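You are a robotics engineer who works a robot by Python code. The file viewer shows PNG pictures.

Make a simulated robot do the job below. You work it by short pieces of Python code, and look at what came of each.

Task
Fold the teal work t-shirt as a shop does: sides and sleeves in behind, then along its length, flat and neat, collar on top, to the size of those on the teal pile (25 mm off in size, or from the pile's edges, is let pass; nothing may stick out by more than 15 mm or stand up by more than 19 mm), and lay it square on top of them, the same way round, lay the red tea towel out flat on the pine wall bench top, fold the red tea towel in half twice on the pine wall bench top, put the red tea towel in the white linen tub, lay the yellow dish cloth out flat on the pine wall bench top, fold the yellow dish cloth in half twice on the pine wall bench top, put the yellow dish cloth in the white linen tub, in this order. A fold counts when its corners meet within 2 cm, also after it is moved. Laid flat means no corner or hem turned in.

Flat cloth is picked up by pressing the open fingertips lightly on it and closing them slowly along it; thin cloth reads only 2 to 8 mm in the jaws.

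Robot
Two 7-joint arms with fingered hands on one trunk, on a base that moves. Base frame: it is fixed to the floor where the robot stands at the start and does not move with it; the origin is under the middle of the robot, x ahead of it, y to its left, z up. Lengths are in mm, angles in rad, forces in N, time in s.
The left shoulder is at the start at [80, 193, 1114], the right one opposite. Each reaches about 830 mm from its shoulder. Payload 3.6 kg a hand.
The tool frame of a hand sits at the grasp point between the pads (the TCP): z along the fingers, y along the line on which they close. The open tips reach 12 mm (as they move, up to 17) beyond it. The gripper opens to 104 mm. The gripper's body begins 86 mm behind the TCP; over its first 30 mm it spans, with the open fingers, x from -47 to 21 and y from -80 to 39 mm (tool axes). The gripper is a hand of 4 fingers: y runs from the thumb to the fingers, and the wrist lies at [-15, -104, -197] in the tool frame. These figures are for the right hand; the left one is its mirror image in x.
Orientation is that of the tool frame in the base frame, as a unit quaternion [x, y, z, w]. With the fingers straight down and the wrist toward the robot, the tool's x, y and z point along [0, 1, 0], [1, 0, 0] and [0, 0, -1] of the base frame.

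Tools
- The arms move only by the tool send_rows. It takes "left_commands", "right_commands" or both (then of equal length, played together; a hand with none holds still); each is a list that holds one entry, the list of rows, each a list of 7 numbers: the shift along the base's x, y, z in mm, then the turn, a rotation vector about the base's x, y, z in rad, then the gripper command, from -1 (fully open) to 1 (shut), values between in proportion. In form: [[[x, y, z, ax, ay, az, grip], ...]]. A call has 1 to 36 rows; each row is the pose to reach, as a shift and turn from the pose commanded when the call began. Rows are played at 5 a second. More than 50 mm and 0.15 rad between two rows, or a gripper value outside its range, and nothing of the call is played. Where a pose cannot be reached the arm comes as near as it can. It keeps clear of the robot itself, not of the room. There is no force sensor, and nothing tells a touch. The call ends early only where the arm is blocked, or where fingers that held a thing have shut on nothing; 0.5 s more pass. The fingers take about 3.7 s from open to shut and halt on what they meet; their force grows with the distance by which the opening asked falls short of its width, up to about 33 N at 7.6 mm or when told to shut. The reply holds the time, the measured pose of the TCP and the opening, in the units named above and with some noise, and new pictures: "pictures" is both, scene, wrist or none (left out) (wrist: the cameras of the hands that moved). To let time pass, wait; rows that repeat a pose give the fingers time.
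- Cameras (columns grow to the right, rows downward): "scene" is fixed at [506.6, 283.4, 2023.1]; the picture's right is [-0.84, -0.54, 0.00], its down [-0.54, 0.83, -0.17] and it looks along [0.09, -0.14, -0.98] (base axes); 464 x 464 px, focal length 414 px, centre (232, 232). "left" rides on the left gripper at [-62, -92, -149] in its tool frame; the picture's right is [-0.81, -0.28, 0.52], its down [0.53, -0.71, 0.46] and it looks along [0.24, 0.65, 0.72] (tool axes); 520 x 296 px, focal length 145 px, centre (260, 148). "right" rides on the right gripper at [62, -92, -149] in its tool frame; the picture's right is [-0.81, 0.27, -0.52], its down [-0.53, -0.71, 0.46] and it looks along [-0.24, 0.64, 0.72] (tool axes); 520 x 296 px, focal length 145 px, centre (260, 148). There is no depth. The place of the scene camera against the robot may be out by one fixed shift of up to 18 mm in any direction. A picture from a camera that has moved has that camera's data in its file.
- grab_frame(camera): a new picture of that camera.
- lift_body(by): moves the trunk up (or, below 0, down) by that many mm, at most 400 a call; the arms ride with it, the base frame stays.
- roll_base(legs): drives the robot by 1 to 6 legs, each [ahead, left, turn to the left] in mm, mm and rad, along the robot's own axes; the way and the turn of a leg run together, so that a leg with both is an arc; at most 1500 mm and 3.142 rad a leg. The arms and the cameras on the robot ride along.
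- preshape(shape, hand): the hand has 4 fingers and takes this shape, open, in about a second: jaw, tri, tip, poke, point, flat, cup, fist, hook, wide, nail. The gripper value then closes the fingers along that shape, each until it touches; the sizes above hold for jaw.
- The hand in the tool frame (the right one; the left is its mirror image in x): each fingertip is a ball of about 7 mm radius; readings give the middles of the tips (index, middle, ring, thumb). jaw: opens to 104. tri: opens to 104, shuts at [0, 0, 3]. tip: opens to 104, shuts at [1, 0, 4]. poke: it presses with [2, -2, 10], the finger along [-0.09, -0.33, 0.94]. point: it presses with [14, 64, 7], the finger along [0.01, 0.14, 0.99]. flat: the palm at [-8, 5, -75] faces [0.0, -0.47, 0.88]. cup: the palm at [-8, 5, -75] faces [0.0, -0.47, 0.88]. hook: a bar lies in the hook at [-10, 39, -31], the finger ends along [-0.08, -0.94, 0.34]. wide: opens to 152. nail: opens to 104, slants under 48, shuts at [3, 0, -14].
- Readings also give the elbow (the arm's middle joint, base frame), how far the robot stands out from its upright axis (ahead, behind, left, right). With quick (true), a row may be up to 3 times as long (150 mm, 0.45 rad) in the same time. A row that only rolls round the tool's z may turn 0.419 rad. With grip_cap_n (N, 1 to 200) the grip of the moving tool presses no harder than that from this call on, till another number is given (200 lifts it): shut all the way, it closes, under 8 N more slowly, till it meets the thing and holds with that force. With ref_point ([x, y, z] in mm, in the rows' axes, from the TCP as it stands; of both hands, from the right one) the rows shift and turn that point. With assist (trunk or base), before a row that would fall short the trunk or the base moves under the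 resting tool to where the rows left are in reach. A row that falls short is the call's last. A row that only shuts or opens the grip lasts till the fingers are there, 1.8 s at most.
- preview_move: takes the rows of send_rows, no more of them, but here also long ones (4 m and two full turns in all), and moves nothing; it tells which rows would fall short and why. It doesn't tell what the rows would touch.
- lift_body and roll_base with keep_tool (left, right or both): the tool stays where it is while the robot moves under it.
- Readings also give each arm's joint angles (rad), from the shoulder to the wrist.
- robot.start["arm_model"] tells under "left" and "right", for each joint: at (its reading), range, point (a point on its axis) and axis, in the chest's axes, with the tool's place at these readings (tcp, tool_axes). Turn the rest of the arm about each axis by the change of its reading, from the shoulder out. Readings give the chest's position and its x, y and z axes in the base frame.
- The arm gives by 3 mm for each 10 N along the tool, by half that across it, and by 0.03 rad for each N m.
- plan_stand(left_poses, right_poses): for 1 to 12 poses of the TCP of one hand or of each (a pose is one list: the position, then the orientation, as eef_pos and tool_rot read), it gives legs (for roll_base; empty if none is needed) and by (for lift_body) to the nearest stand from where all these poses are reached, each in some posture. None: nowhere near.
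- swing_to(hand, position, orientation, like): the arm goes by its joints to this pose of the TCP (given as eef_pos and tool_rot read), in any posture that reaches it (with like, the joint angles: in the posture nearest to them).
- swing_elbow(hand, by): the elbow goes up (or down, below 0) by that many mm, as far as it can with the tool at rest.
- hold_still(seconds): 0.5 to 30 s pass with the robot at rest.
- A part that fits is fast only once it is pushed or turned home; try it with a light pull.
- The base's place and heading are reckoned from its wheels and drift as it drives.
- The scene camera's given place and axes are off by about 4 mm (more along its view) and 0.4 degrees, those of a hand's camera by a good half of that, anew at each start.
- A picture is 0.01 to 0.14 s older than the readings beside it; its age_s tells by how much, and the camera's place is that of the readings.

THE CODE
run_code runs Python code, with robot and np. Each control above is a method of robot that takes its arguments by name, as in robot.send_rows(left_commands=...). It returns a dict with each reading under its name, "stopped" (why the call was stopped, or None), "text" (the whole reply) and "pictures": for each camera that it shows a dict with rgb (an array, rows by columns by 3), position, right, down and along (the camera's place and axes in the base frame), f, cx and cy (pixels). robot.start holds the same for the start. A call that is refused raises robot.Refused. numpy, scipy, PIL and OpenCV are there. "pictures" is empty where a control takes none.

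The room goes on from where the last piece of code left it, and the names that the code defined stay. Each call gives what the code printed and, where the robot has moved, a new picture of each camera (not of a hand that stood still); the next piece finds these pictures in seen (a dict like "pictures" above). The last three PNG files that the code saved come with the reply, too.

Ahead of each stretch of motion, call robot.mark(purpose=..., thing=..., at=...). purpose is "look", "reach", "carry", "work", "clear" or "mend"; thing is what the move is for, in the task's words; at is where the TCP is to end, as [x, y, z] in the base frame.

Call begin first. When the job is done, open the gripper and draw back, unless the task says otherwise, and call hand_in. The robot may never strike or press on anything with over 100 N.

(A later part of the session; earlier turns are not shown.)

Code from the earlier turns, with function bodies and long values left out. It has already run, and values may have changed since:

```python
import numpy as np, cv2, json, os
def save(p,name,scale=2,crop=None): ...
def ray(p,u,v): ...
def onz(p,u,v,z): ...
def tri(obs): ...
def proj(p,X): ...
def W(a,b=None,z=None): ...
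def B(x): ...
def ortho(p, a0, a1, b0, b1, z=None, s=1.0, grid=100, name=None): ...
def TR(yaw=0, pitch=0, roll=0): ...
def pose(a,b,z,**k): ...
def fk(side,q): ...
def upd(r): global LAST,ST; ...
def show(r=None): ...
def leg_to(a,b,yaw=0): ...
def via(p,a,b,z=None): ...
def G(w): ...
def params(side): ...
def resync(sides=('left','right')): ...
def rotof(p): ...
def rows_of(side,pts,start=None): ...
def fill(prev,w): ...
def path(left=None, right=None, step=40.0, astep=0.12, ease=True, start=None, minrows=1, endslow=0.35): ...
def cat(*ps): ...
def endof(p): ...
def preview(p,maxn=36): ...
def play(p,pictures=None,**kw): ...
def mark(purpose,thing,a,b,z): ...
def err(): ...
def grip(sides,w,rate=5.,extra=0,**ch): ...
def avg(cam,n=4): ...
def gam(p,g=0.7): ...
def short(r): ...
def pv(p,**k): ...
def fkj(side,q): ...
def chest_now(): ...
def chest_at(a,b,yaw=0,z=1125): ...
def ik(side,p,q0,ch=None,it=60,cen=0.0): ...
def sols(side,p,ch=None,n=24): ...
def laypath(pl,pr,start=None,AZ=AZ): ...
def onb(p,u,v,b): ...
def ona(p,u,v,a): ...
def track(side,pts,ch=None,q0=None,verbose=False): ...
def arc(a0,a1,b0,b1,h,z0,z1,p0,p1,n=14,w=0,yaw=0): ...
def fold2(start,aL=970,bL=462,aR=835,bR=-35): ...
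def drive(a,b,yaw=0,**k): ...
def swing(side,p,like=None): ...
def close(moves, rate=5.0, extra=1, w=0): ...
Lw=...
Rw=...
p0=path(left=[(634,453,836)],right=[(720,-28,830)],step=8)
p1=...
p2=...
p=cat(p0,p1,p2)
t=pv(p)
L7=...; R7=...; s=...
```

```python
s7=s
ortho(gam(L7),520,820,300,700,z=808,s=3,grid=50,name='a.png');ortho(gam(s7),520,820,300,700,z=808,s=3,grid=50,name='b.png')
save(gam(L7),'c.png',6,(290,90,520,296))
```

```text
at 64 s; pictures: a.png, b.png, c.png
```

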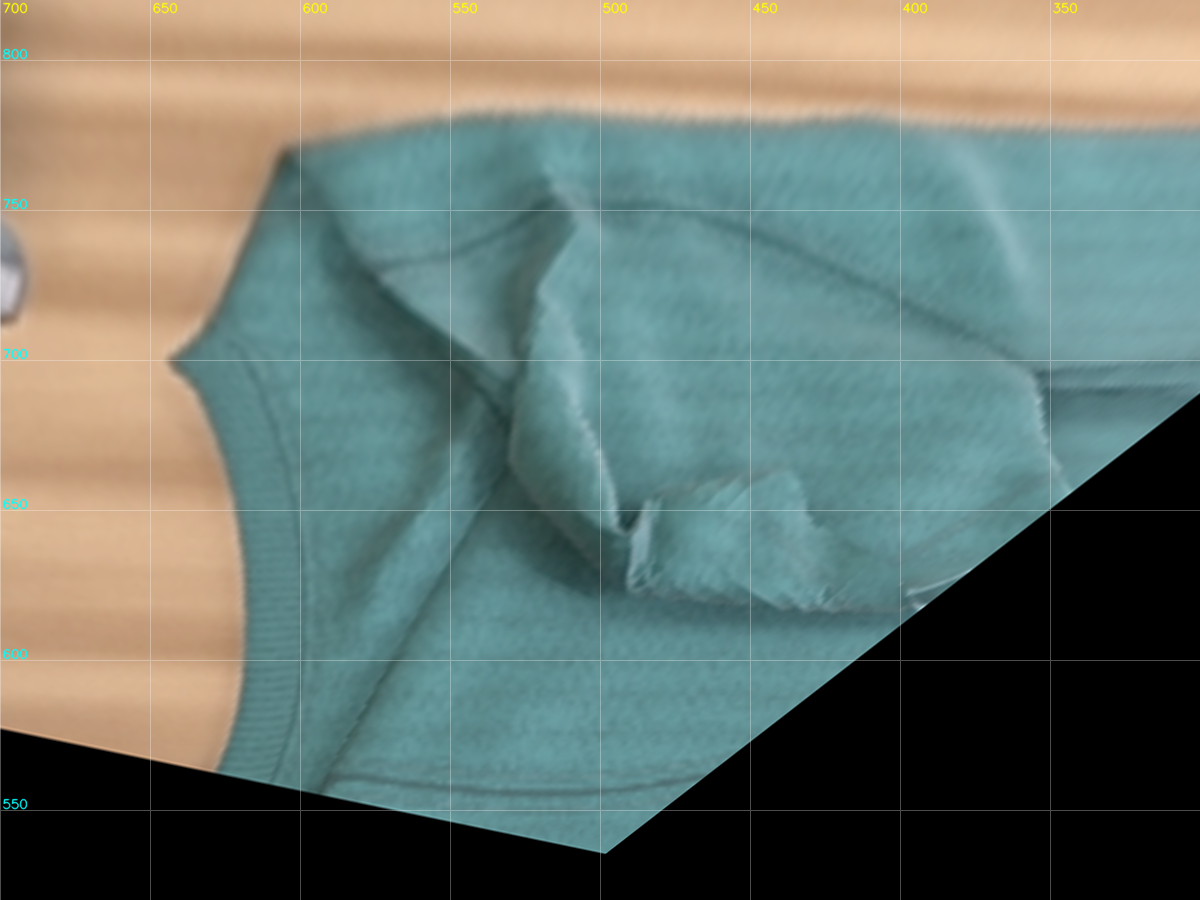

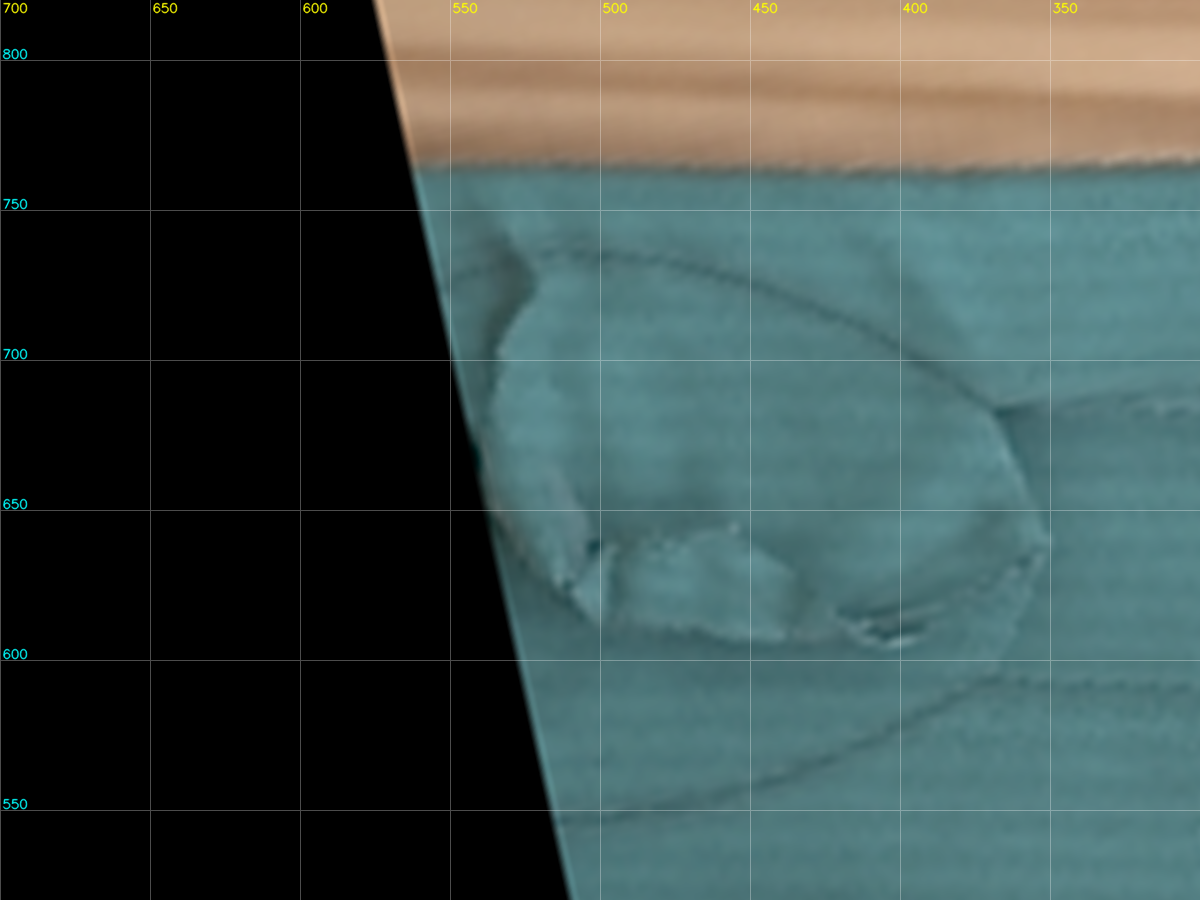

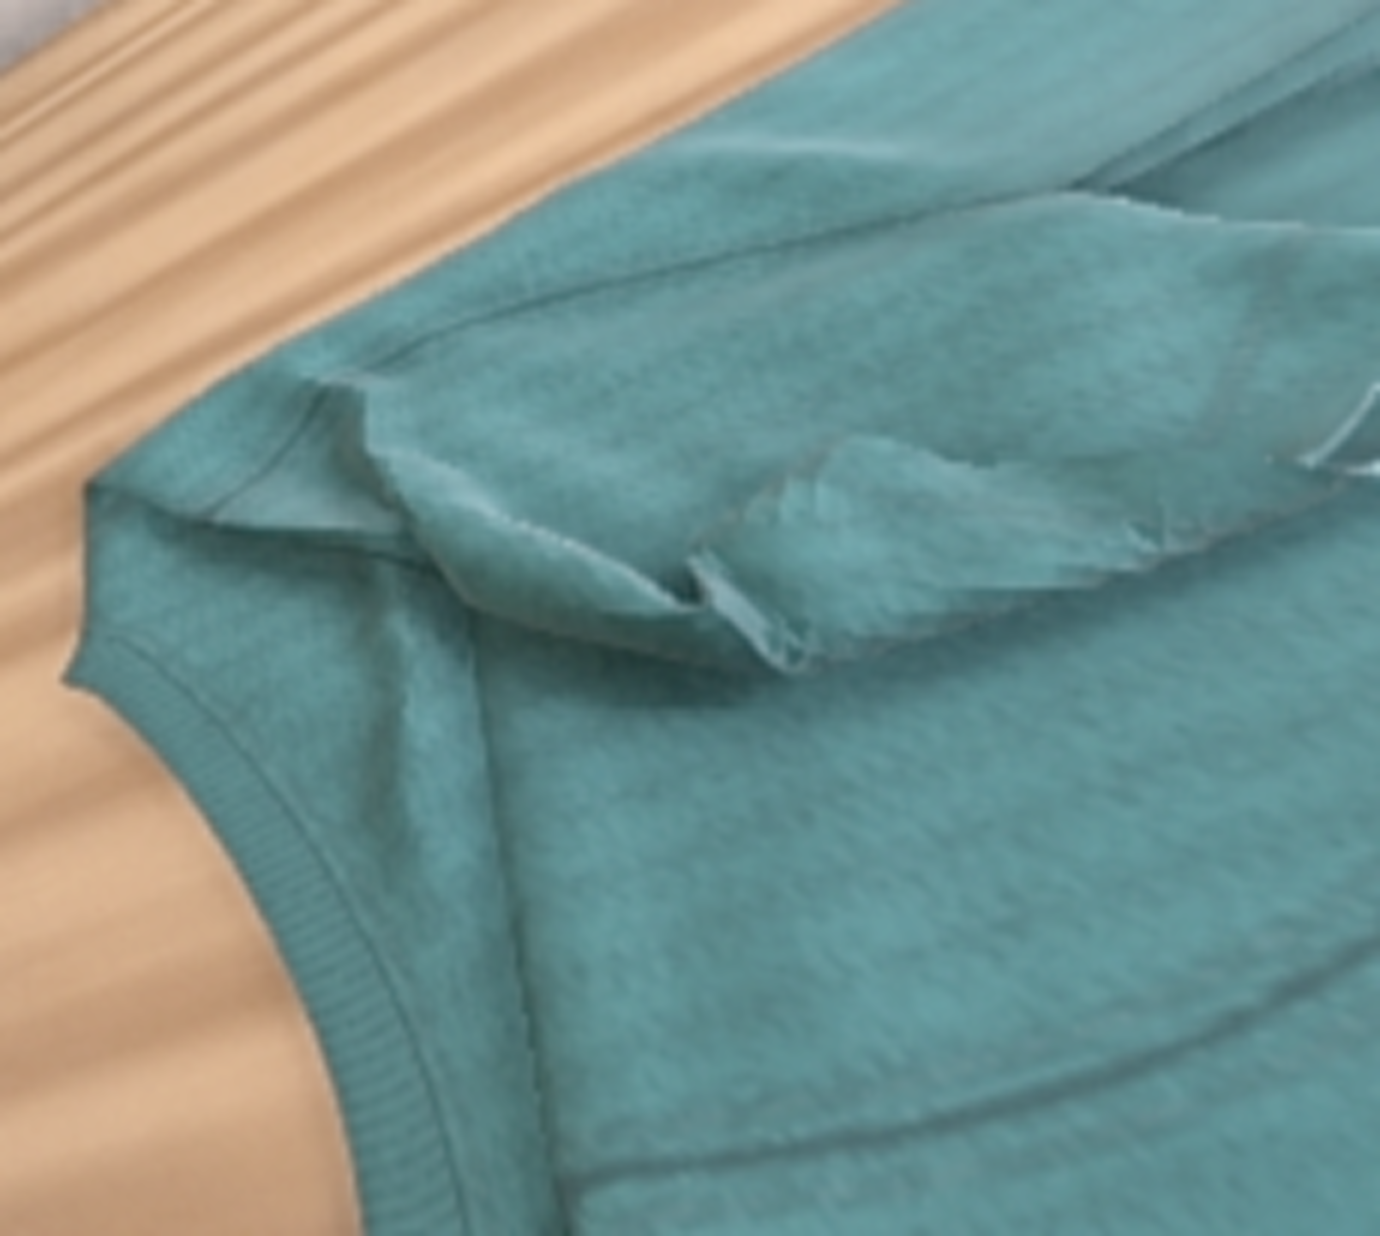

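```python
def sc2h(x):
    # scene-camera bench coordinates to the hands' coordinates
    x=np.array(x,float);return x+np.array([OFF[0]+OFF[2]*x[1],OFF[1],0])
OFF=[2.5,-7,0.008]
def tri2(sp,sab,hp,hab,z=808):
    u,v=proj(sp,W(sab[0],sab[1],z));o,d=ray(sp,u,v);o=B(o);d=B(d)
    o=o+sc2h([sab[0],sab[1],0])-np.array([sab[0],sab[1],0])
    o2=B(hp['position']);d2=np.array([hab[0],hab[1],z])-o2;d2/=np.linalg.norm(d2)
    t=np.linalg.lstsq(np.stack([d,-d2],1),o2-o,rcond=None)[0]
    return (o+t[0]*d+o2+t[1]*d2)/2,round(float(np.linalg.norm(o+t[0]*d-o2-t[1]*d2)),1)
for sa,ha in [((644,456),(662,440)),((725,522),(745,508)),((684,368),(697,356)),((638,502),(645,491)),((615,420),(622,398))]: print(tri2(s7,sa,L7,ha))
ortho(gam(R7),560,820,-100,300,z=808,s=3,grid=50,name='a.png');ortho(gam(s7),460,820,-100,300,z=808,s=3,grid=50,name='b.png')
print(B(R7['position']),B(L7['position']))
```

```text
(array([652. , 446.2, 822.1]), 6.0)
(array([731. , 510.9, 823.2]), 3.6)
(array([690.9, 360.6, 814.2]), 4.4)
(array([643.6, 492.9, 812.7]), 1.5)
(array([618.7, 408.3, 822.6]), 3.7)
[ 547.5  -49.7 1075.6] [ 527.5  578.6 1074.8]
at 64 s; pictures: a.png, b.png
```

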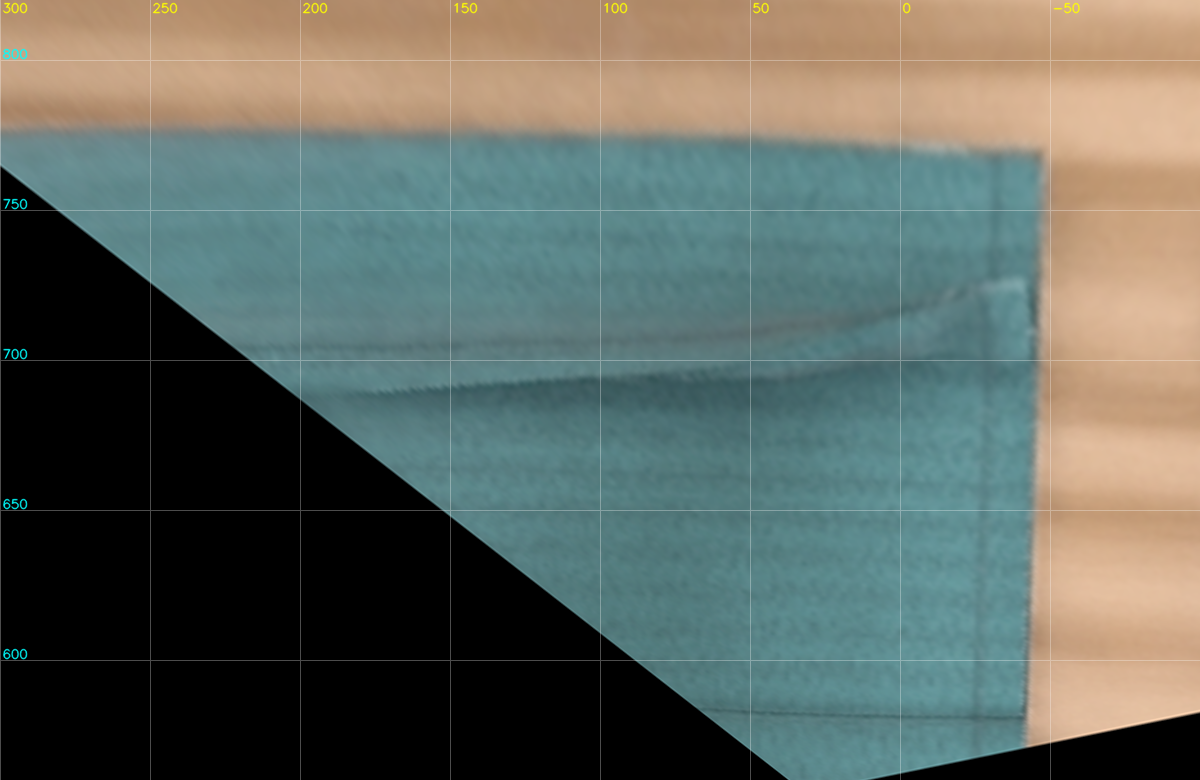

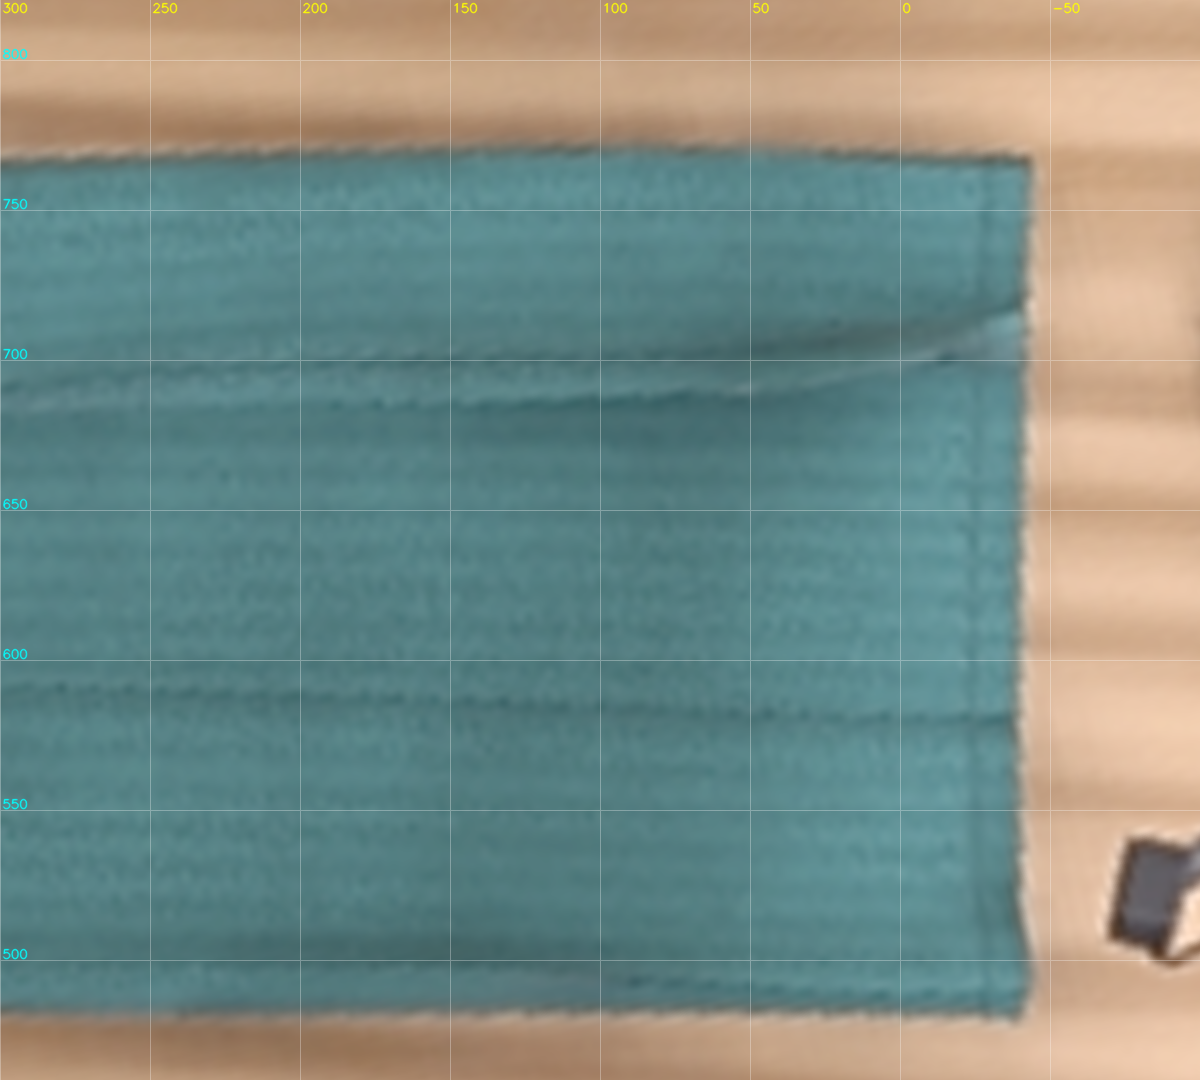

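```python
mark('mend','teal work t-shirt',590,468,821)
p=path(left=[(700,520,900,0,.1,0,20),(695,450,850,0,0,0,6),(686,448,821)],step=35)
p=cat(p,path(left=[(600,465,821)],step=14,start=endof(p)))
t=pv(p);print(t)
if 'every row' in t:
    r=play(p,pictures='wrist');err()
    s=avg('scene');ortho(gam(s),450,850,200,600,z=808,s=2.5,grid=50,name='a.png');save(gam(avg('left')),'b.png',2.5)
```

```text
18 rows: every row is in reach
left cmd [600. 465. 821.] [0.0, 0.0, 0.0] err [0.5 0.2 0.4] [0.0, 0.001, 0.003] w 3.4 tips [[-5.8, 7.4, 3.3], [10.9, 7.5, 2.5], [27.7, 3.2, 0.0], [-0.2, -7.5, 2.1]]
right cmd [ 680. -110.  960.] [0.0, 0.3, 0.0] err [-0.  -0.   0.2] [0.001, -0.001, -0.001] w 49.4 tips [[6.3, 31.9, 3.9], [-10.5, 32.6, 3.8], [-27.6, 31.3, 0.5], [0.5, -33.2, 2.9]]
at 68 s; pictures: scene, left, a.png, b.png
```

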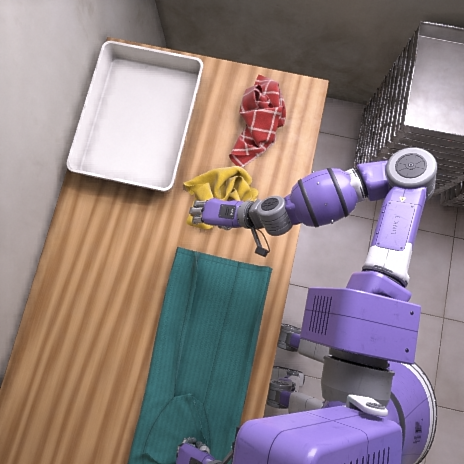

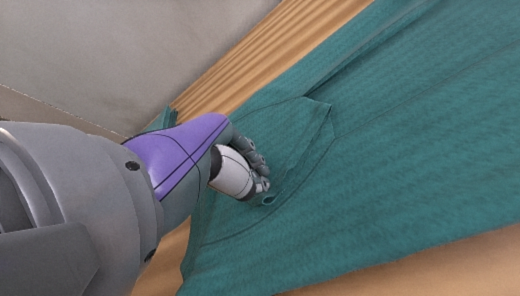

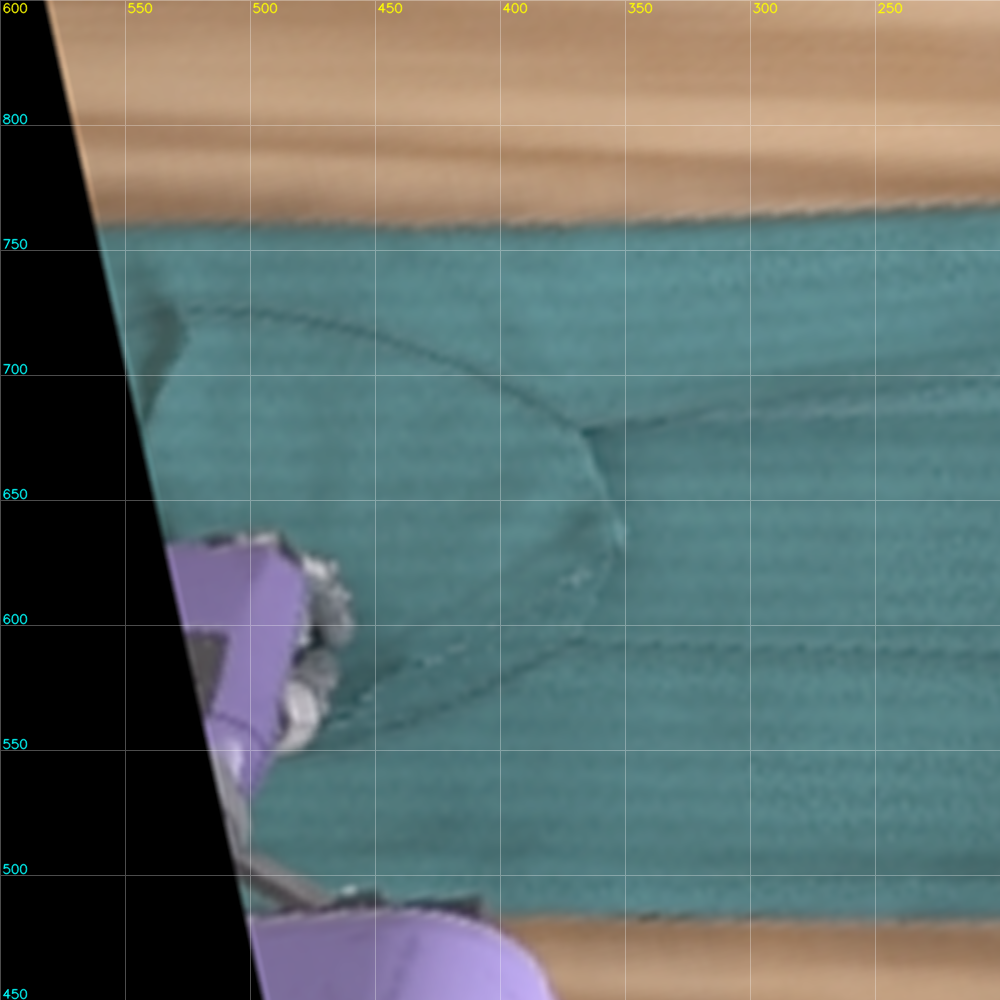

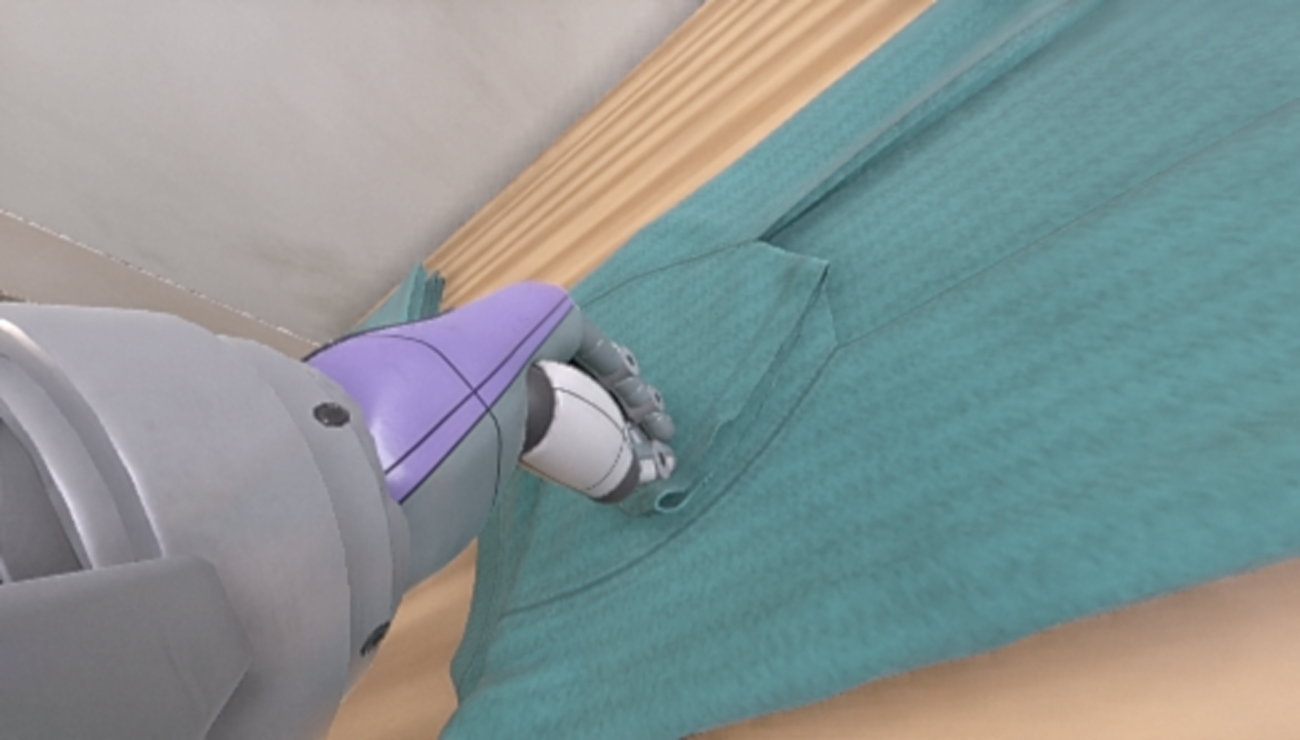

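```python
HP=np.pi/2
def lin(ws,n=6):
    ws=np.array(ws,float);t=np.linspace(0,len(ws)-1,n*(len(ws)-1)+1)
    return np.stack([np.interp(t,np.arange(len(ws)),ws[:,k]) for k in range(ws.shape[1])],1)
def lf(a,bs):
    return lin([(a,-20,812,-HP,0,0),(a,10,880,-HP,.15,0),(a,bs,950,-HP,.35,0)],3)
def lf2(a,bs):
    return lin([(a,bs,950,-HP,.35,0),(a,525,875,-HP,.5,0),(a,560,828,-HP,.5,0),(a,610,828,-HP,.3,0)],3)
for a0,yaw,zc,b1,b2 in [(250,-.785,1247,330,760),(250,-.785,1150,380,780),(250,-.785,1150,420,850),(250,-.6,1150,300,760),(250,-.6,1190,280,760),(250,-1.0,1190,400,880)]:
    sh=b2-b1;m=(560-sh)/2
    c1=chest_at(a0,b1,yaw,zc);c2=chest_at(a0,b2,yaw,zc)
    print((a0,yaw,zc,b1,b2),m)
    for s,a in(('left',745),('right',508)):
        print('  ',s,track(s,lf(a,m),c1),track(s,lf2(a,m+sh),c2))
```

```text
(250, -0.785, 1247, 330, 760) 65.0
   left (0.0, (0.69, 6, 4), [1.14, 0.43, -0.87, 1.16, 1.04, -0.91, -0.38], [0.9, 0.91, -0.63, 1.82, 1.28, -0.74, -0.3]) (0.0, (0.69, 0, 4), [0.87, 0.88, -0.59, 1.82, 1.27, -0.77, -0.31], [0.31, 0.77, -0.13, 1.74, 1.41, -0.8, -0.85])
   right (0.0, (0.02, 6, 2), [0.45, -0.11, -0.53, 1.8, -0.68, -1.71, 1.15], [0.27, -0.38, -0.85, 1.99, -1.41, -1.78, 0.98]) (0.0, (0.01, 9, 2), [0.26, -0.38, -0.84, 1.99, -1.41, -1.77, 0.98], [0.08, -0.39, -0.97, 1.59, -1.42, -1.73, 1.49])
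(250, -0.785, 1150, 380, 780) 80.0
   left (0.0, (0.58, 6, 4), [1.47, 0.44, -0.94, 1.3, 1.05, -1.07, -0.17], [1.34, 0.95, -0.73, 1.93, 1.27, -0.88, -0.04]) (0.0, (0.49, 9, 4), [1.27, 0.9, -0.64, 1.93, 1.25, -0.94, -0.06], [0.57, 1.18, -0.32, 2.02, 1.45, -0.62, -0.43])
   right (9.1, (0.0, 5, 2), [0.69, -0.2, -0.4, 2.03, -0.75, -1.89, 0.81], [0.67, -0.4, -0.87, 2.17, -1.45, -2.01, 0.63]) (15.0, (0.0, 0, 2), [0.67, -0.4, -0.87, 2.17, -1.45, -2.01, 0.63], [0.2, -0.4, -1.08, 1.88, -1.55, -1.85, 1.18])
(250, -0.785, 1150, 420, 850) 65.0
   left (0.0, (0.7, 0, 2), [1.54, 0.3, -0.94, 1.09, 1.04, -1.05, -0.23], [1.43, 0.77, -0.78, 1.79, 1.19, -0.93, -0.03]) (0.0, (0.59, 9, 4), [1.39, 0.74, -0.73, 1.79, 1.17, -0.97, -0.05], [0.92, 1.01, -0.61, 1.92, 1.26, -0.7, -0.27])
   right (0.9, (0.0, 6, 2), [0.78, -0.12, -0.34, 1.97, -0.63, -1.88, 0.82], [0.72, -0.4, -0.69, 2.19, -1.34, -1.91, 0.57]) (1.0, (0.0, 0, 2), [0.72, -0.4, -0.69, 2.19, -1.34, -1.91, 0.57], [0.27, -0.4, -0.91, 1.99, -1.46, -1.74, 1.06])
(250, -0.6, 1150, 300, 760) 50.0
   left (0.0, (0.61, 6, 4), [1.47, 0.42, -1.01, 1.43, 1.09, -1.09, -0.2], [1.4, 0.82, -0.8, 1.91, 1.33, -0.93, -0.15]) (0.0, (0.57, 9, 4), [1.36, 0.78, -0.73, 1.91, 1.31, -0.98, -0.16], [0.87, 0.95, -0.52, 1.94, 1.4, -0.82, -0.51])
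   right (21.4, (0.0, 3, 2), [0.47, -0.3, -0.41, 2.23, -1.0, -1.9, 0.82], [0.56, -0.4, -0.9, 2.24, -1.66, -2.01, 0.64]) (21.4, (0.0, 0, 2), [0.56, -0.4, -0.9, 2.24, -1.66, -2.01, 0.64], [0.19, -0.4, -1.01, 1.93, -1.6, -1.92, 1.23])
(250, -0.6, 1190, 280, 760) 40.0
   left (0.0, (0.65, 6, 4), [1.32, 0.43, -0.98, 1.38, 1.08, -1.03, -0.28], [1.23, 0.8, -0.77, 1.86, 1.32, -0.88, -0.25]) (0.0, (0.65, 0, 4), [1.2, 0.78, -0.71, 1.86, 1.3, -0.92, -0.26], [0.74, 0.84, -0.48, 1.82, 1.38, -0.83, -0.64])
   right (5.9, (0.0, 4, 2), [0.36, -0.25, -0.45, 2.13, -0.95, -1.83, 0.98], [0.39, -0.4, -0.88, 2.17, -1.6, -1.95, 0.81]) (6.0, (0.0, 0, 2), [0.39, -0.4, -0.88, 2.17, -1.6, -1.95, 0.81], [0.11, -0.4, -0.93, 1.84, -1.54, -1.84, 1.35])
(250, -1.0, 1190, 400, 880) 40.0
   left (0.0, (0.64, 6, 4), [1.24, 0.62, -0.79, 1.33, 1.02, -0.99, -0.17], [1.08, 1.05, -0.62, 1.87, 1.19, -0.76, -0.0]) (0.0, (0.63, 9, 4), [1.0, 0.99, -0.5, 1.87, 1.17, -0.83, -0.04], [0.57, 1.16, -0.47, 1.88, 1.25, -0.46, -0.22])
   right (0.0, (0.0, 6, 2), [0.8, -0.12, -0.65, 1.72, -0.5, -1.8, 1.06], [0.64, -0.4, -0.81, 1.98, -1.18, -1.82, 0.76]) (0.4, (0.0, 0, 2), [0.63, -0.4, -0.81, 1.98, -1.19, -1.81, 0.75], [0.31, -0.35, -0.94, 1.79, -1.28, -1.66, 1.13])
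at 68 s; pictures: none, as the robot has not moved
```

```python
SEEDS=[np.array(q) for q in ([0.7,0.7,-0.4,1.8,0.6,-1.0,0.3],[1.2,1.0,-1.0,1.8,0.2,-1.3,1.6],[0.8,1.2,-1.0,1.8,1.5,-0.8,-0.8],[1.5,1.2,-1.4,1.8,-1.5,1.2,-1.6],[0.5,0.9,-0.6,1.8,-0.8,-1.2,1.8])]
def best(side,pts,ch):
    o=[track(side,pts,ch,q) for q in SEEDS];o.sort(key=lambda r:(r[0]>1,-r[1][0]));return o[0]
def lfall(a,yw,db,sg):
    # base-relative poses of both phases; db = TCP b minus base b at the carry
    return lin([(a,db-95,812,yw,0,0),(a,db-65,880,yw,.15*sg,0),(a,db,950,yw,.3*sg,0),(a,db+55,875,yw,.4*sg,0),(a,db+90,828,yw,.4*sg,0),(a,db+135,828,yw,.2*sg,0)],2)
for a0,yaw,zc,db in [(200,0,1247,-50),(200,0,1247,50),(150,0,1150,0),(150,0,1150,-100),(200,-.35,1247,-150),(220,-.6,1247,-250),(250,-1.1,1247,-400),(250,-1.3,1247,-450)]:
    c=chest_at(a0,0,yaw,zc);print((a0,yaw,zc,db))
    print('   L far',best('left',lfall(745,-HP,db,1),c))
    print('   R near -',best('right',lfall(508,-HP,db,1),c))
    if yaw>-.7: print('   R near +',best('right',lfall(508,HP,db,-.5),c))
```

```text
(200, 0, 1247, -50)
   L far (1.2, (0.09, 0, 2), [1.41, -0.31, -0.8, 0.26, 1.22, -1.04, -1.32], [1.15, 0.36, -0.69, 0.94, 1.54, -1.31, -1.44])
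   R near - (142.7, (0.0, 2, 2), [0.14, -0.32, -0.31, 2.03, -1.06, -1.89, 1.48], [0.43, -0.4, -0.67, 1.21, -1.2, -2.01, 2.01])
   R near + (0.0, (0.18, 4, 4), [0.64, 1.02, -0.85, 2.06, 1.36, -0.97, -0.91], [1.11, 0.38, -1.38, 1.93, 0.89, -1.14, -0.16])
(200, 0, 1247, 50)
   L far (0.0, (0.55, 0, 2), [1.6, 0.15, -1.81, 0.83, -0.96, 0.8, 1.9], [1.39, 0.6, -1.29, 0.79, -0.96, 1.22, 1.42])
   R near - (247.3, (0.0, 0, 2), [0.2, -0.4, -0.52, 1.81, -1.11, -2.01, 1.71], [0.69, -0.4, -0.77, 0.77, -0.83, -2.01, 2.34])
   R near + (0.0, (0.3, 3, 4), [0.79, 0.77, -1.04, 2.07, 1.09, -1.03, -0.6], [1.17, 0.07, -1.45, 1.66, 0.85, -1.13, -0.08])
(150, 0, 1150, 0)
   L far (0.0, (0.39, 0, 2), [1.66, -0.01, -1.04, 0.75, 1.43, -1.21, -1.03], [1.48, 0.47, -0.7, 0.97, 1.64, -1.47, -1.36])
   R near - (261.5, (0.0, 0, 2), [0.48, -0.4, -0.42, 2.06, -1.34, -2.01, 1.26], [0.74, -0.4, -0.63, 1.2, -1.43, -2.01, 1.71])
   R near + (0.0, (0.24, 2, 4), [1.15, 0.97, -0.96, 2.2, 1.4, -1.13, -0.59], [1.6, 0.23, -1.42, 1.89, 1.11, -1.2, 0.02])
(150, 0, 1150, -100)
   L far (1202.4, (0.0, 0, 2), [1.82, -0.4, -0.82, 0.03, 1.3, -1.11, -1.27], [2.97, -0.4, -0.07, 0.03, 1.71, -1.94, -3.0])
   R near - (0.0, (0.0, 8, 6), [2.11, 0.62, -2.09, 2.24, -1.82, 1.81, 0.11], [2.12, -0.29, -2.06, 1.51, -1.34, 1.91, 0.2])
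   R near + (0.0, (0.21, 3, 4), [0.9, 1.2, -0.66, 2.13, 1.65, -1.12, -0.94], [1.53, 0.55, -1.33, 2.11, 1.18, -1.2, -0.11])
(200, -0.35, 1247, -150)
   L far (0.0, (0.45, 0, 2), [1.35, 0.05, -1.02, 0.68, 1.32, -0.93, -0.9], [0.86, 0.63, -0.52, 1.35, 1.51, -1.12, -1.14])
   R near - (71.2, (0.0, 3, 2), [0.28, -0.22, -0.37, 1.93, -0.92, -1.8, 1.29], [0.32, -0.4, -0.89, 1.35, -1.2, -2.01, 1.81])
   R near + (0.0, (0.41, 4, 4), [0.98, 0.79, -1.01, 1.72, 1.55, -1.24, -1.29], [1.17, 0.33, -1.41, 1.85, 1.11, -1.17, -0.53])
(220, -0.6, 1247, -250)
   L far (0.0, (0.54, 0, 2), [1.34, 0.14, -1.0, 0.71, 1.25, -0.85, -0.69], [0.68, 0.76, -0.45, 1.57, 1.41, -0.92, -0.86])
   R near - (11.5, (0.0, 4, 2), [0.44, -0.11, -0.39, 1.83, -0.71, -1.73, 1.17], [0.2, -0.4, -0.91, 1.57, -1.27, -1.89, 1.56])
   R near + (0.0, (0.62, 5, 4), [1.54, 0.65, -1.7, 1.34, -1.1, 1.14, 1.43], [1.31, 0.36, -1.52, 1.79, -1.79, 1.14, 2.3])
(250, -1.1, 1247, -400)
   L far (0.0, (0.7, 0, 4), [1.25, 0.38, -0.67, 0.74, 1.02, -0.84, -0.48], [0.4, 1.17, -0.5, 1.76, 1.24, -0.4, -0.21])
   R near - (0.0, (0.07, 10, 2), [0.99, -0.02, -0.85, 1.25, -0.17, -1.51, 1.27], [0.3, -0.33, -0.96, 1.61, -1.08, -1.61, 1.25])
(250, -1.3, 1247, -450)
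   L far (0.0, (0.63, 0, 4), [1.22, 0.49, -0.53, 0.66, 1.02, -0.83, -0.5], [0.07, 1.26, -0.22, 1.76, 1.14, -0.29, -0.0])
   R near - (0.0, (0.05, 10, 2), [1.25, -0.27, -1.05, 0.72, 0.02, -1.22, 1.27], [0.45, -0.35, -1.04, 1.47, -0.92, -1.55, 1.22])
at 68 s; pictures: none, as the robot has not moved
```

```python
def ph1(a,yw,sg): return lin([(a,-20,812,yw,0,0),(a,60,897,yw,.1*sg,0),(a,150,987,yw,.2*sg,0),(a,230,1037,yw,.25*sg,0)],2)
def ph2(a,yw,sg,b0): return lin([(a,b0,1037,yw,.25*sg,0),(a,440,977,yw,.3*sg,0),(a,515,887,yw,.35*sg,0),(a,560,828,yw,.35*sg,0),(a,615,828,yw,.2*sg,0)],2)
for a0,yaw,zc,b1,sh in [(200,-.35,1247,225,150),(200,-.35,1247,225,250),(220,-.35,1247,240,250),(220,-.5,1247,290,220),(220,-.2,1247,200,200),(200,-.2,1170,200,150)]:
    c1=chest_at(a0,b1,yaw,zc);c2=chest_at(a0,b1+sh,yaw,zc);print((a0,yaw,zc,b1,sh))
    for s,a,yw,sg in(('left',745,-HP,1),('right',508,HP,-.3)):
        print('  ',s,track(s,ph1(a,yw,sg),c1,SEEDS[2]),track(s,ph2(a,yw,sg,230+min(sh,170)),c2,SEEDS[2]))
```

```text
(200, -0.35, 1247, 225, 150)
   left (0.0, (0.43, 0, 2), [1.32, 0.03, -0.93, 0.68, 1.24, -0.97, -0.91], [1.17, 0.94, -0.6, 1.67, 1.77, -1.24, -0.77]) (0.0, (0.52, 8, 6), [1.18, 0.94, -0.61, 1.67, 1.78, -1.23, -0.77], [0.65, 0.88, -0.09, 1.04, 1.73, -1.49, -1.67])
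   right (0.0, (0.39, 4, 4), [0.99, 0.8, -1.03, 1.72, 1.56, -1.23, -1.29], [1.69, 0.27, -1.33, 2.07, 1.53, -1.27, -0.17]) (12.1, (0.0, 8, 2), [1.7, 0.27, -1.35, 2.07, 1.54, -1.25, -0.17], [1.06, -0.4, -1.5, 1.2, 0.89, -1.11, -0.41])
(200, -0.35, 1247, 225, 250)
   left (0.0, (0.43, 0, 2), [1.32, 0.03, -0.93, 0.68, 1.24, -0.97, -0.91], [1.17, 0.94, -0.6, 1.67, 1.77, -1.24, -0.77]) (0.0, (0.69, 8, 6), [1.3, 0.77, -0.74, 1.63, 1.64, -1.18, -0.64], [0.67, 0.82, -0.23, 1.27, 1.68, -1.31, -1.43])
   right (0.0, (0.39, 4, 4), [0.99, 0.8, -1.03, 1.72, 1.56, -1.23, -1.29], [1.69, 0.27, -1.33, 2.07, 1.53, -1.27, -0.17]) (0.0, (0.3, 8, 2), [1.65, 0.52, -1.26, 2.14, 1.64, -1.3, -0.36], [1.13, -0.1, -1.49, 1.56, 0.97, -1.14, -0.38])
(220, -0.35, 1247, 240, 250)
   left (0.0, (0.44, 0, 2), [1.3, 0.04, -0.98, 0.77, 1.21, -0.95, -0.81], [1.16, 0.95, -0.63, 1.77, 1.75, -1.18, -0.69]) (0.0, (0.75, 8, 6), [1.3, 0.77, -0.78, 1.71, 1.6, -1.14, -0.56], [0.59, 0.84, -0.23, 1.39, 1.68, -1.25, -1.37])
   right (0.0, (0.31, 4, 4), [0.95, 0.87, -1.0, 1.76, 1.58, -1.22, -1.32], [1.68, 0.33, -1.32, 2.16, 1.53, -1.27, -0.14]) (0.0, (0.29, 0, 4), [1.64, 0.59, -1.25, 2.22, 1.65, -1.3, -0.35], [1.11, -0.03, -1.5, 1.67, 0.93, -1.15, -0.34])
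(220, -0.5, 1247, 290, 220)
   left (0.0, (0.49, 0, 2), [1.3, 0.09, -0.94, 0.75, 1.18, -0.91, -0.73], [1.06, 1.07, -0.57, 1.86, 1.71, -1.08, -0.58]) (0.0, (0.69, 1, 4), [1.2, 0.95, -0.69, 1.81, 1.61, -1.07, -0.48], [0.31, 0.87, 0.03, 1.5, 1.69, -1.21, -1.33])
   right (0.0, (0.41, 5, 4), [1.09, 0.72, -1.06, 1.54, 1.63, -1.35, -1.5], [1.68, 0.33, -1.32, 2.09, 1.63, -1.3, -0.35]) (0.0, (0.3, 8, 2), [1.66, 0.47, -1.28, 2.1, 1.71, -1.33, -0.49], [1.1, -0.1, -1.53, 1.62, 0.99, -1.18, -0.46])
(220, -0.2, 1247, 200, 200)
   left (0.0, (0.33, 0, 2), [1.32, -0.07, -1.0, 0.69, 1.24, -0.98, -0.92], [1.27, 0.81, -0.7, 1.65, 1.77, -1.27, -0.8]) (0.0, (0.58, 8, 6), [1.31, 0.76, -0.75, 1.64, 1.72, -1.24, -0.75], [0.82, 0.79, -0.35, 1.12, 1.71, -1.42, -1.58])
   right (0.0, (0.21, 4, 4), [0.8, 1.0, -0.94, 1.93, 1.53, -1.08, -1.18], [1.68, 0.36, -1.32, 2.21, 1.44, -1.27, 0.04]) (0.0, (0.22, 8, 2), [1.68, 0.47, -1.32, 2.26, 1.49, -1.25, -0.02], [1.1, -0.18, -1.5, 1.49, 0.84, -1.12, -0.21])
(200, -0.2, 1170, 200, 150)
   left (0.0, (0.45, 0, 2), [1.53, 0.05, -1.07, 0.97, 1.27, -1.09, -0.69], [1.58, 0.82, -0.71, 1.63, 1.84, -1.37, -0.69]) (0.0, (0.46, 8, 6), [1.57, 0.82, -0.71, 1.63, 1.84, -1.38, -0.69], [1.0, 0.96, -0.33, 1.17, 1.83, -1.54, -1.52])
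   right (0.0, (0.19, 3, 4), [1.06, 1.09, -0.92, 2.1, 1.62, -1.16, -1.02], [1.98, 0.32, -1.21, 2.16, 1.66, -1.32, 0.08]) (0.0, (0.04, 8, 2), [1.98, 0.32, -1.21, 2.16, 1.66, -1.32, 0.08], [1.45, -0.36, -1.52, 1.42, 0.99, -1.15, -0.05])
at 68 s; pictures: none, as the robot has not moved
```

```python
p=path(left=[(592,470,832),(612,480,852,0,.05),(720,500,950,-.3,.05,0,36)],right=[(680,-108,960,.1,.28),(682,-100,960,.3,.22),(690,-50,960,1.0,.05,0,36)],step=35)
t=pv(p);print(t)
if 'every row' in t:
    mark('reach','teal work t-shirt',745,-18,812)
    r=play(p,pictures='wrist');L8=avg('left')
    r=drive(200,230,-.35);show()
    s8=avg('scene');ortho(gam(s8),450,850,-100,600,z=806,s=1.8,grid=50,name='a.png');ortho(gam(L8),500,850,200,700,z=808,s=2.4,grid=50,name='b.png')
```

```text
11 rows: every row is in reach
left abz [699.3 309.6 950.3] w 34.1 y [0.8, -0.6, 0.05] z [0.04, -0.03, -1.0] q [-0.41, 2.29, 0.11, 2.24, 0.18, -0.45, 1.93] elb [ 553.9  556.4 1370. ]
right abz [ 484.1 -197.9  960.1] w 36.7 y [0.79, 0.61, 0.05] z [0.04, 0.03, -1.0] q [-0.78, 1.65, 0.83, 1.93, 2.03, -0.72, -0.88] elb [ 128.3 -274.9 1242. ]
base ab [205.7 232.7] head -0.353 chest [ 234.4  220.1 1248.2] travel [-468.0, 68.0] t 72.3 stopped None
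at 72 s; pictures: scene, right, left, a.png, b.png
```

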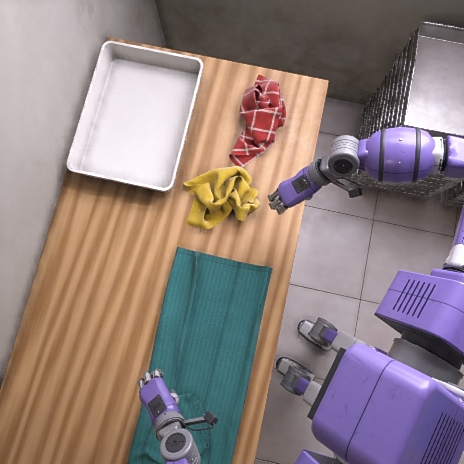

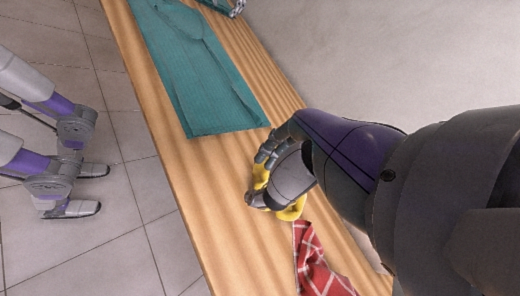

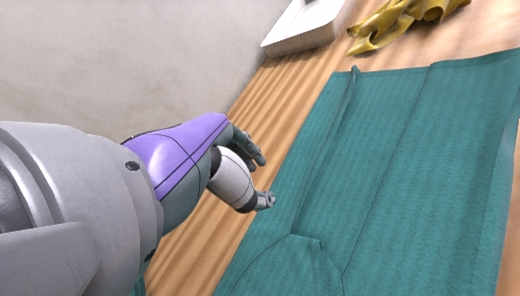

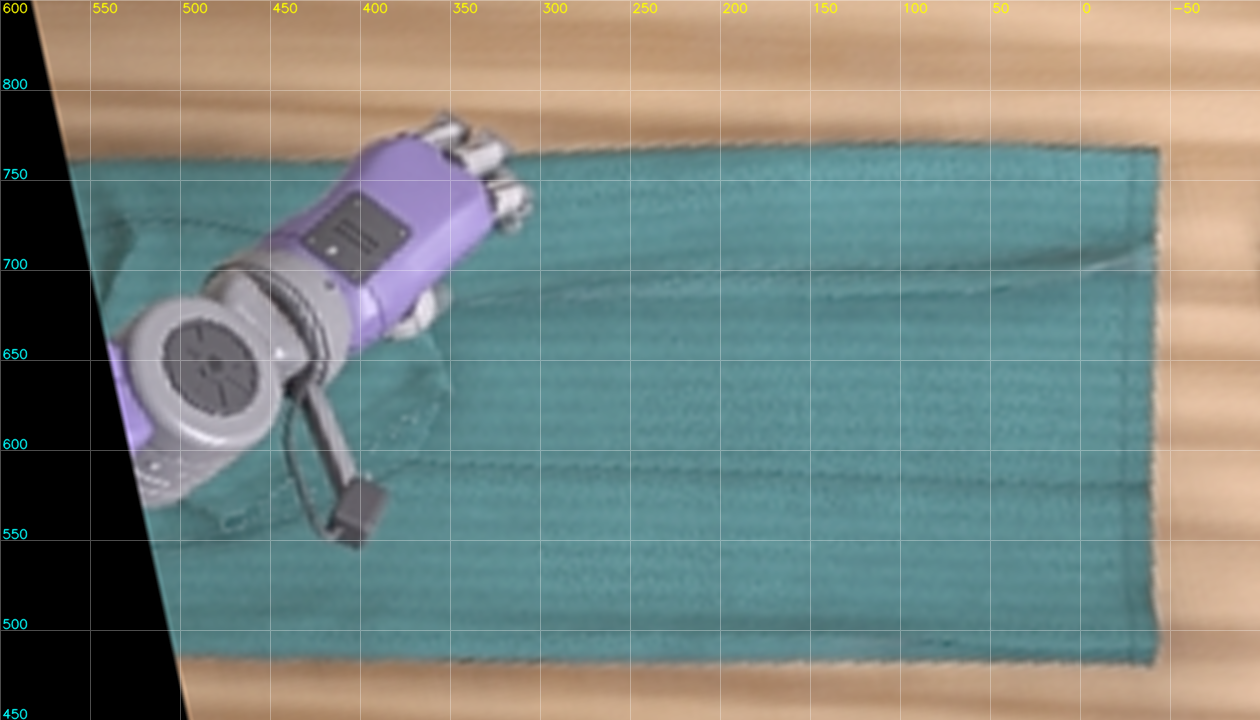

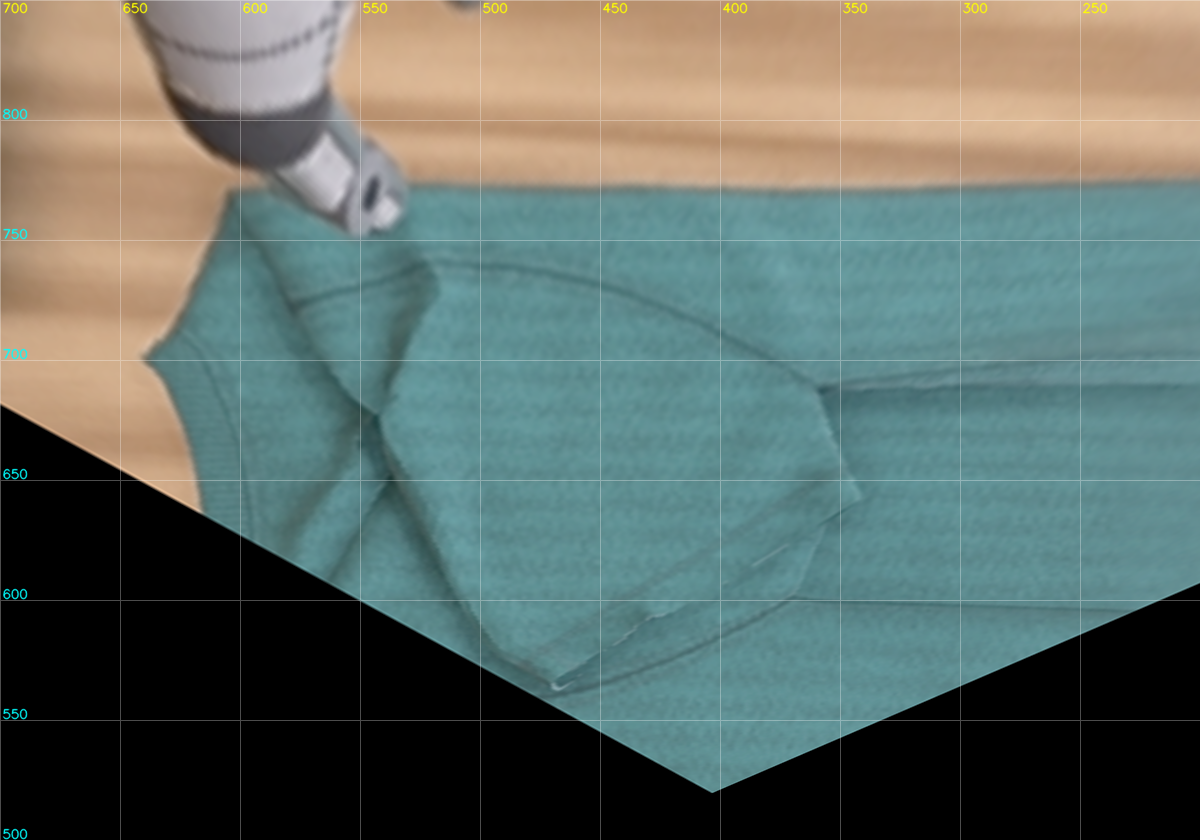

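```python
pL=np.array([745,-18,895,-HP,0,0]);pR=np.array([504,-18,895,HP,0,0])
qL=ik('left',pL,SEEDS[2],cen=.25)[0];qR=ik('right',pR,SEEDS[2],cen=.25)[0];print(qL,qR)
swing('left',pL,qL);swing('right',pR,qR);show()
L9=avg('left');R9=avg('right');s9=avg('scene')
ortho(gam(L9),430,830,-150,250,z=805,s=2.4,grid=50,name='a.png');ortho(gam(R9),430,830,-150,250,z=805,s=2.4,grid=50,name='b.png')
```

```text
[ 1.4  0.1 -1.   1.   1.3 -1.1 -0.7] [ 1.1  0.9 -1.   1.9  1.7 -1.3 -1.1]
left abz [745.2 -17.5 895.1] w 34.1 y [0.0, -1.0, -0.0] z [-0.0, 0.0, -1.0] q [1.39, 0.13, -0.96, 0.96, 1.22, -1.1, -0.66] elb [ 583.8  315.4 1094. ]
right abz [503.6 -18.5 894.9] w 36.9 y [-0.0, 1.0, 0.0] z [0.0, 0.0, -1.0] q [1.11, 0.91, -1.0, 1.9, 1.67, -1.31, -1.15] elb [ 252.5 -237.3 1097. ]
base ab [205.6 232.7] head -0.353 chest [ 234.8  220.2 1248.5] travel [-468.0, 68.0] t 80.7 stopped None
at 81 s; pictures: scene, right, left, a.png, b.png
```

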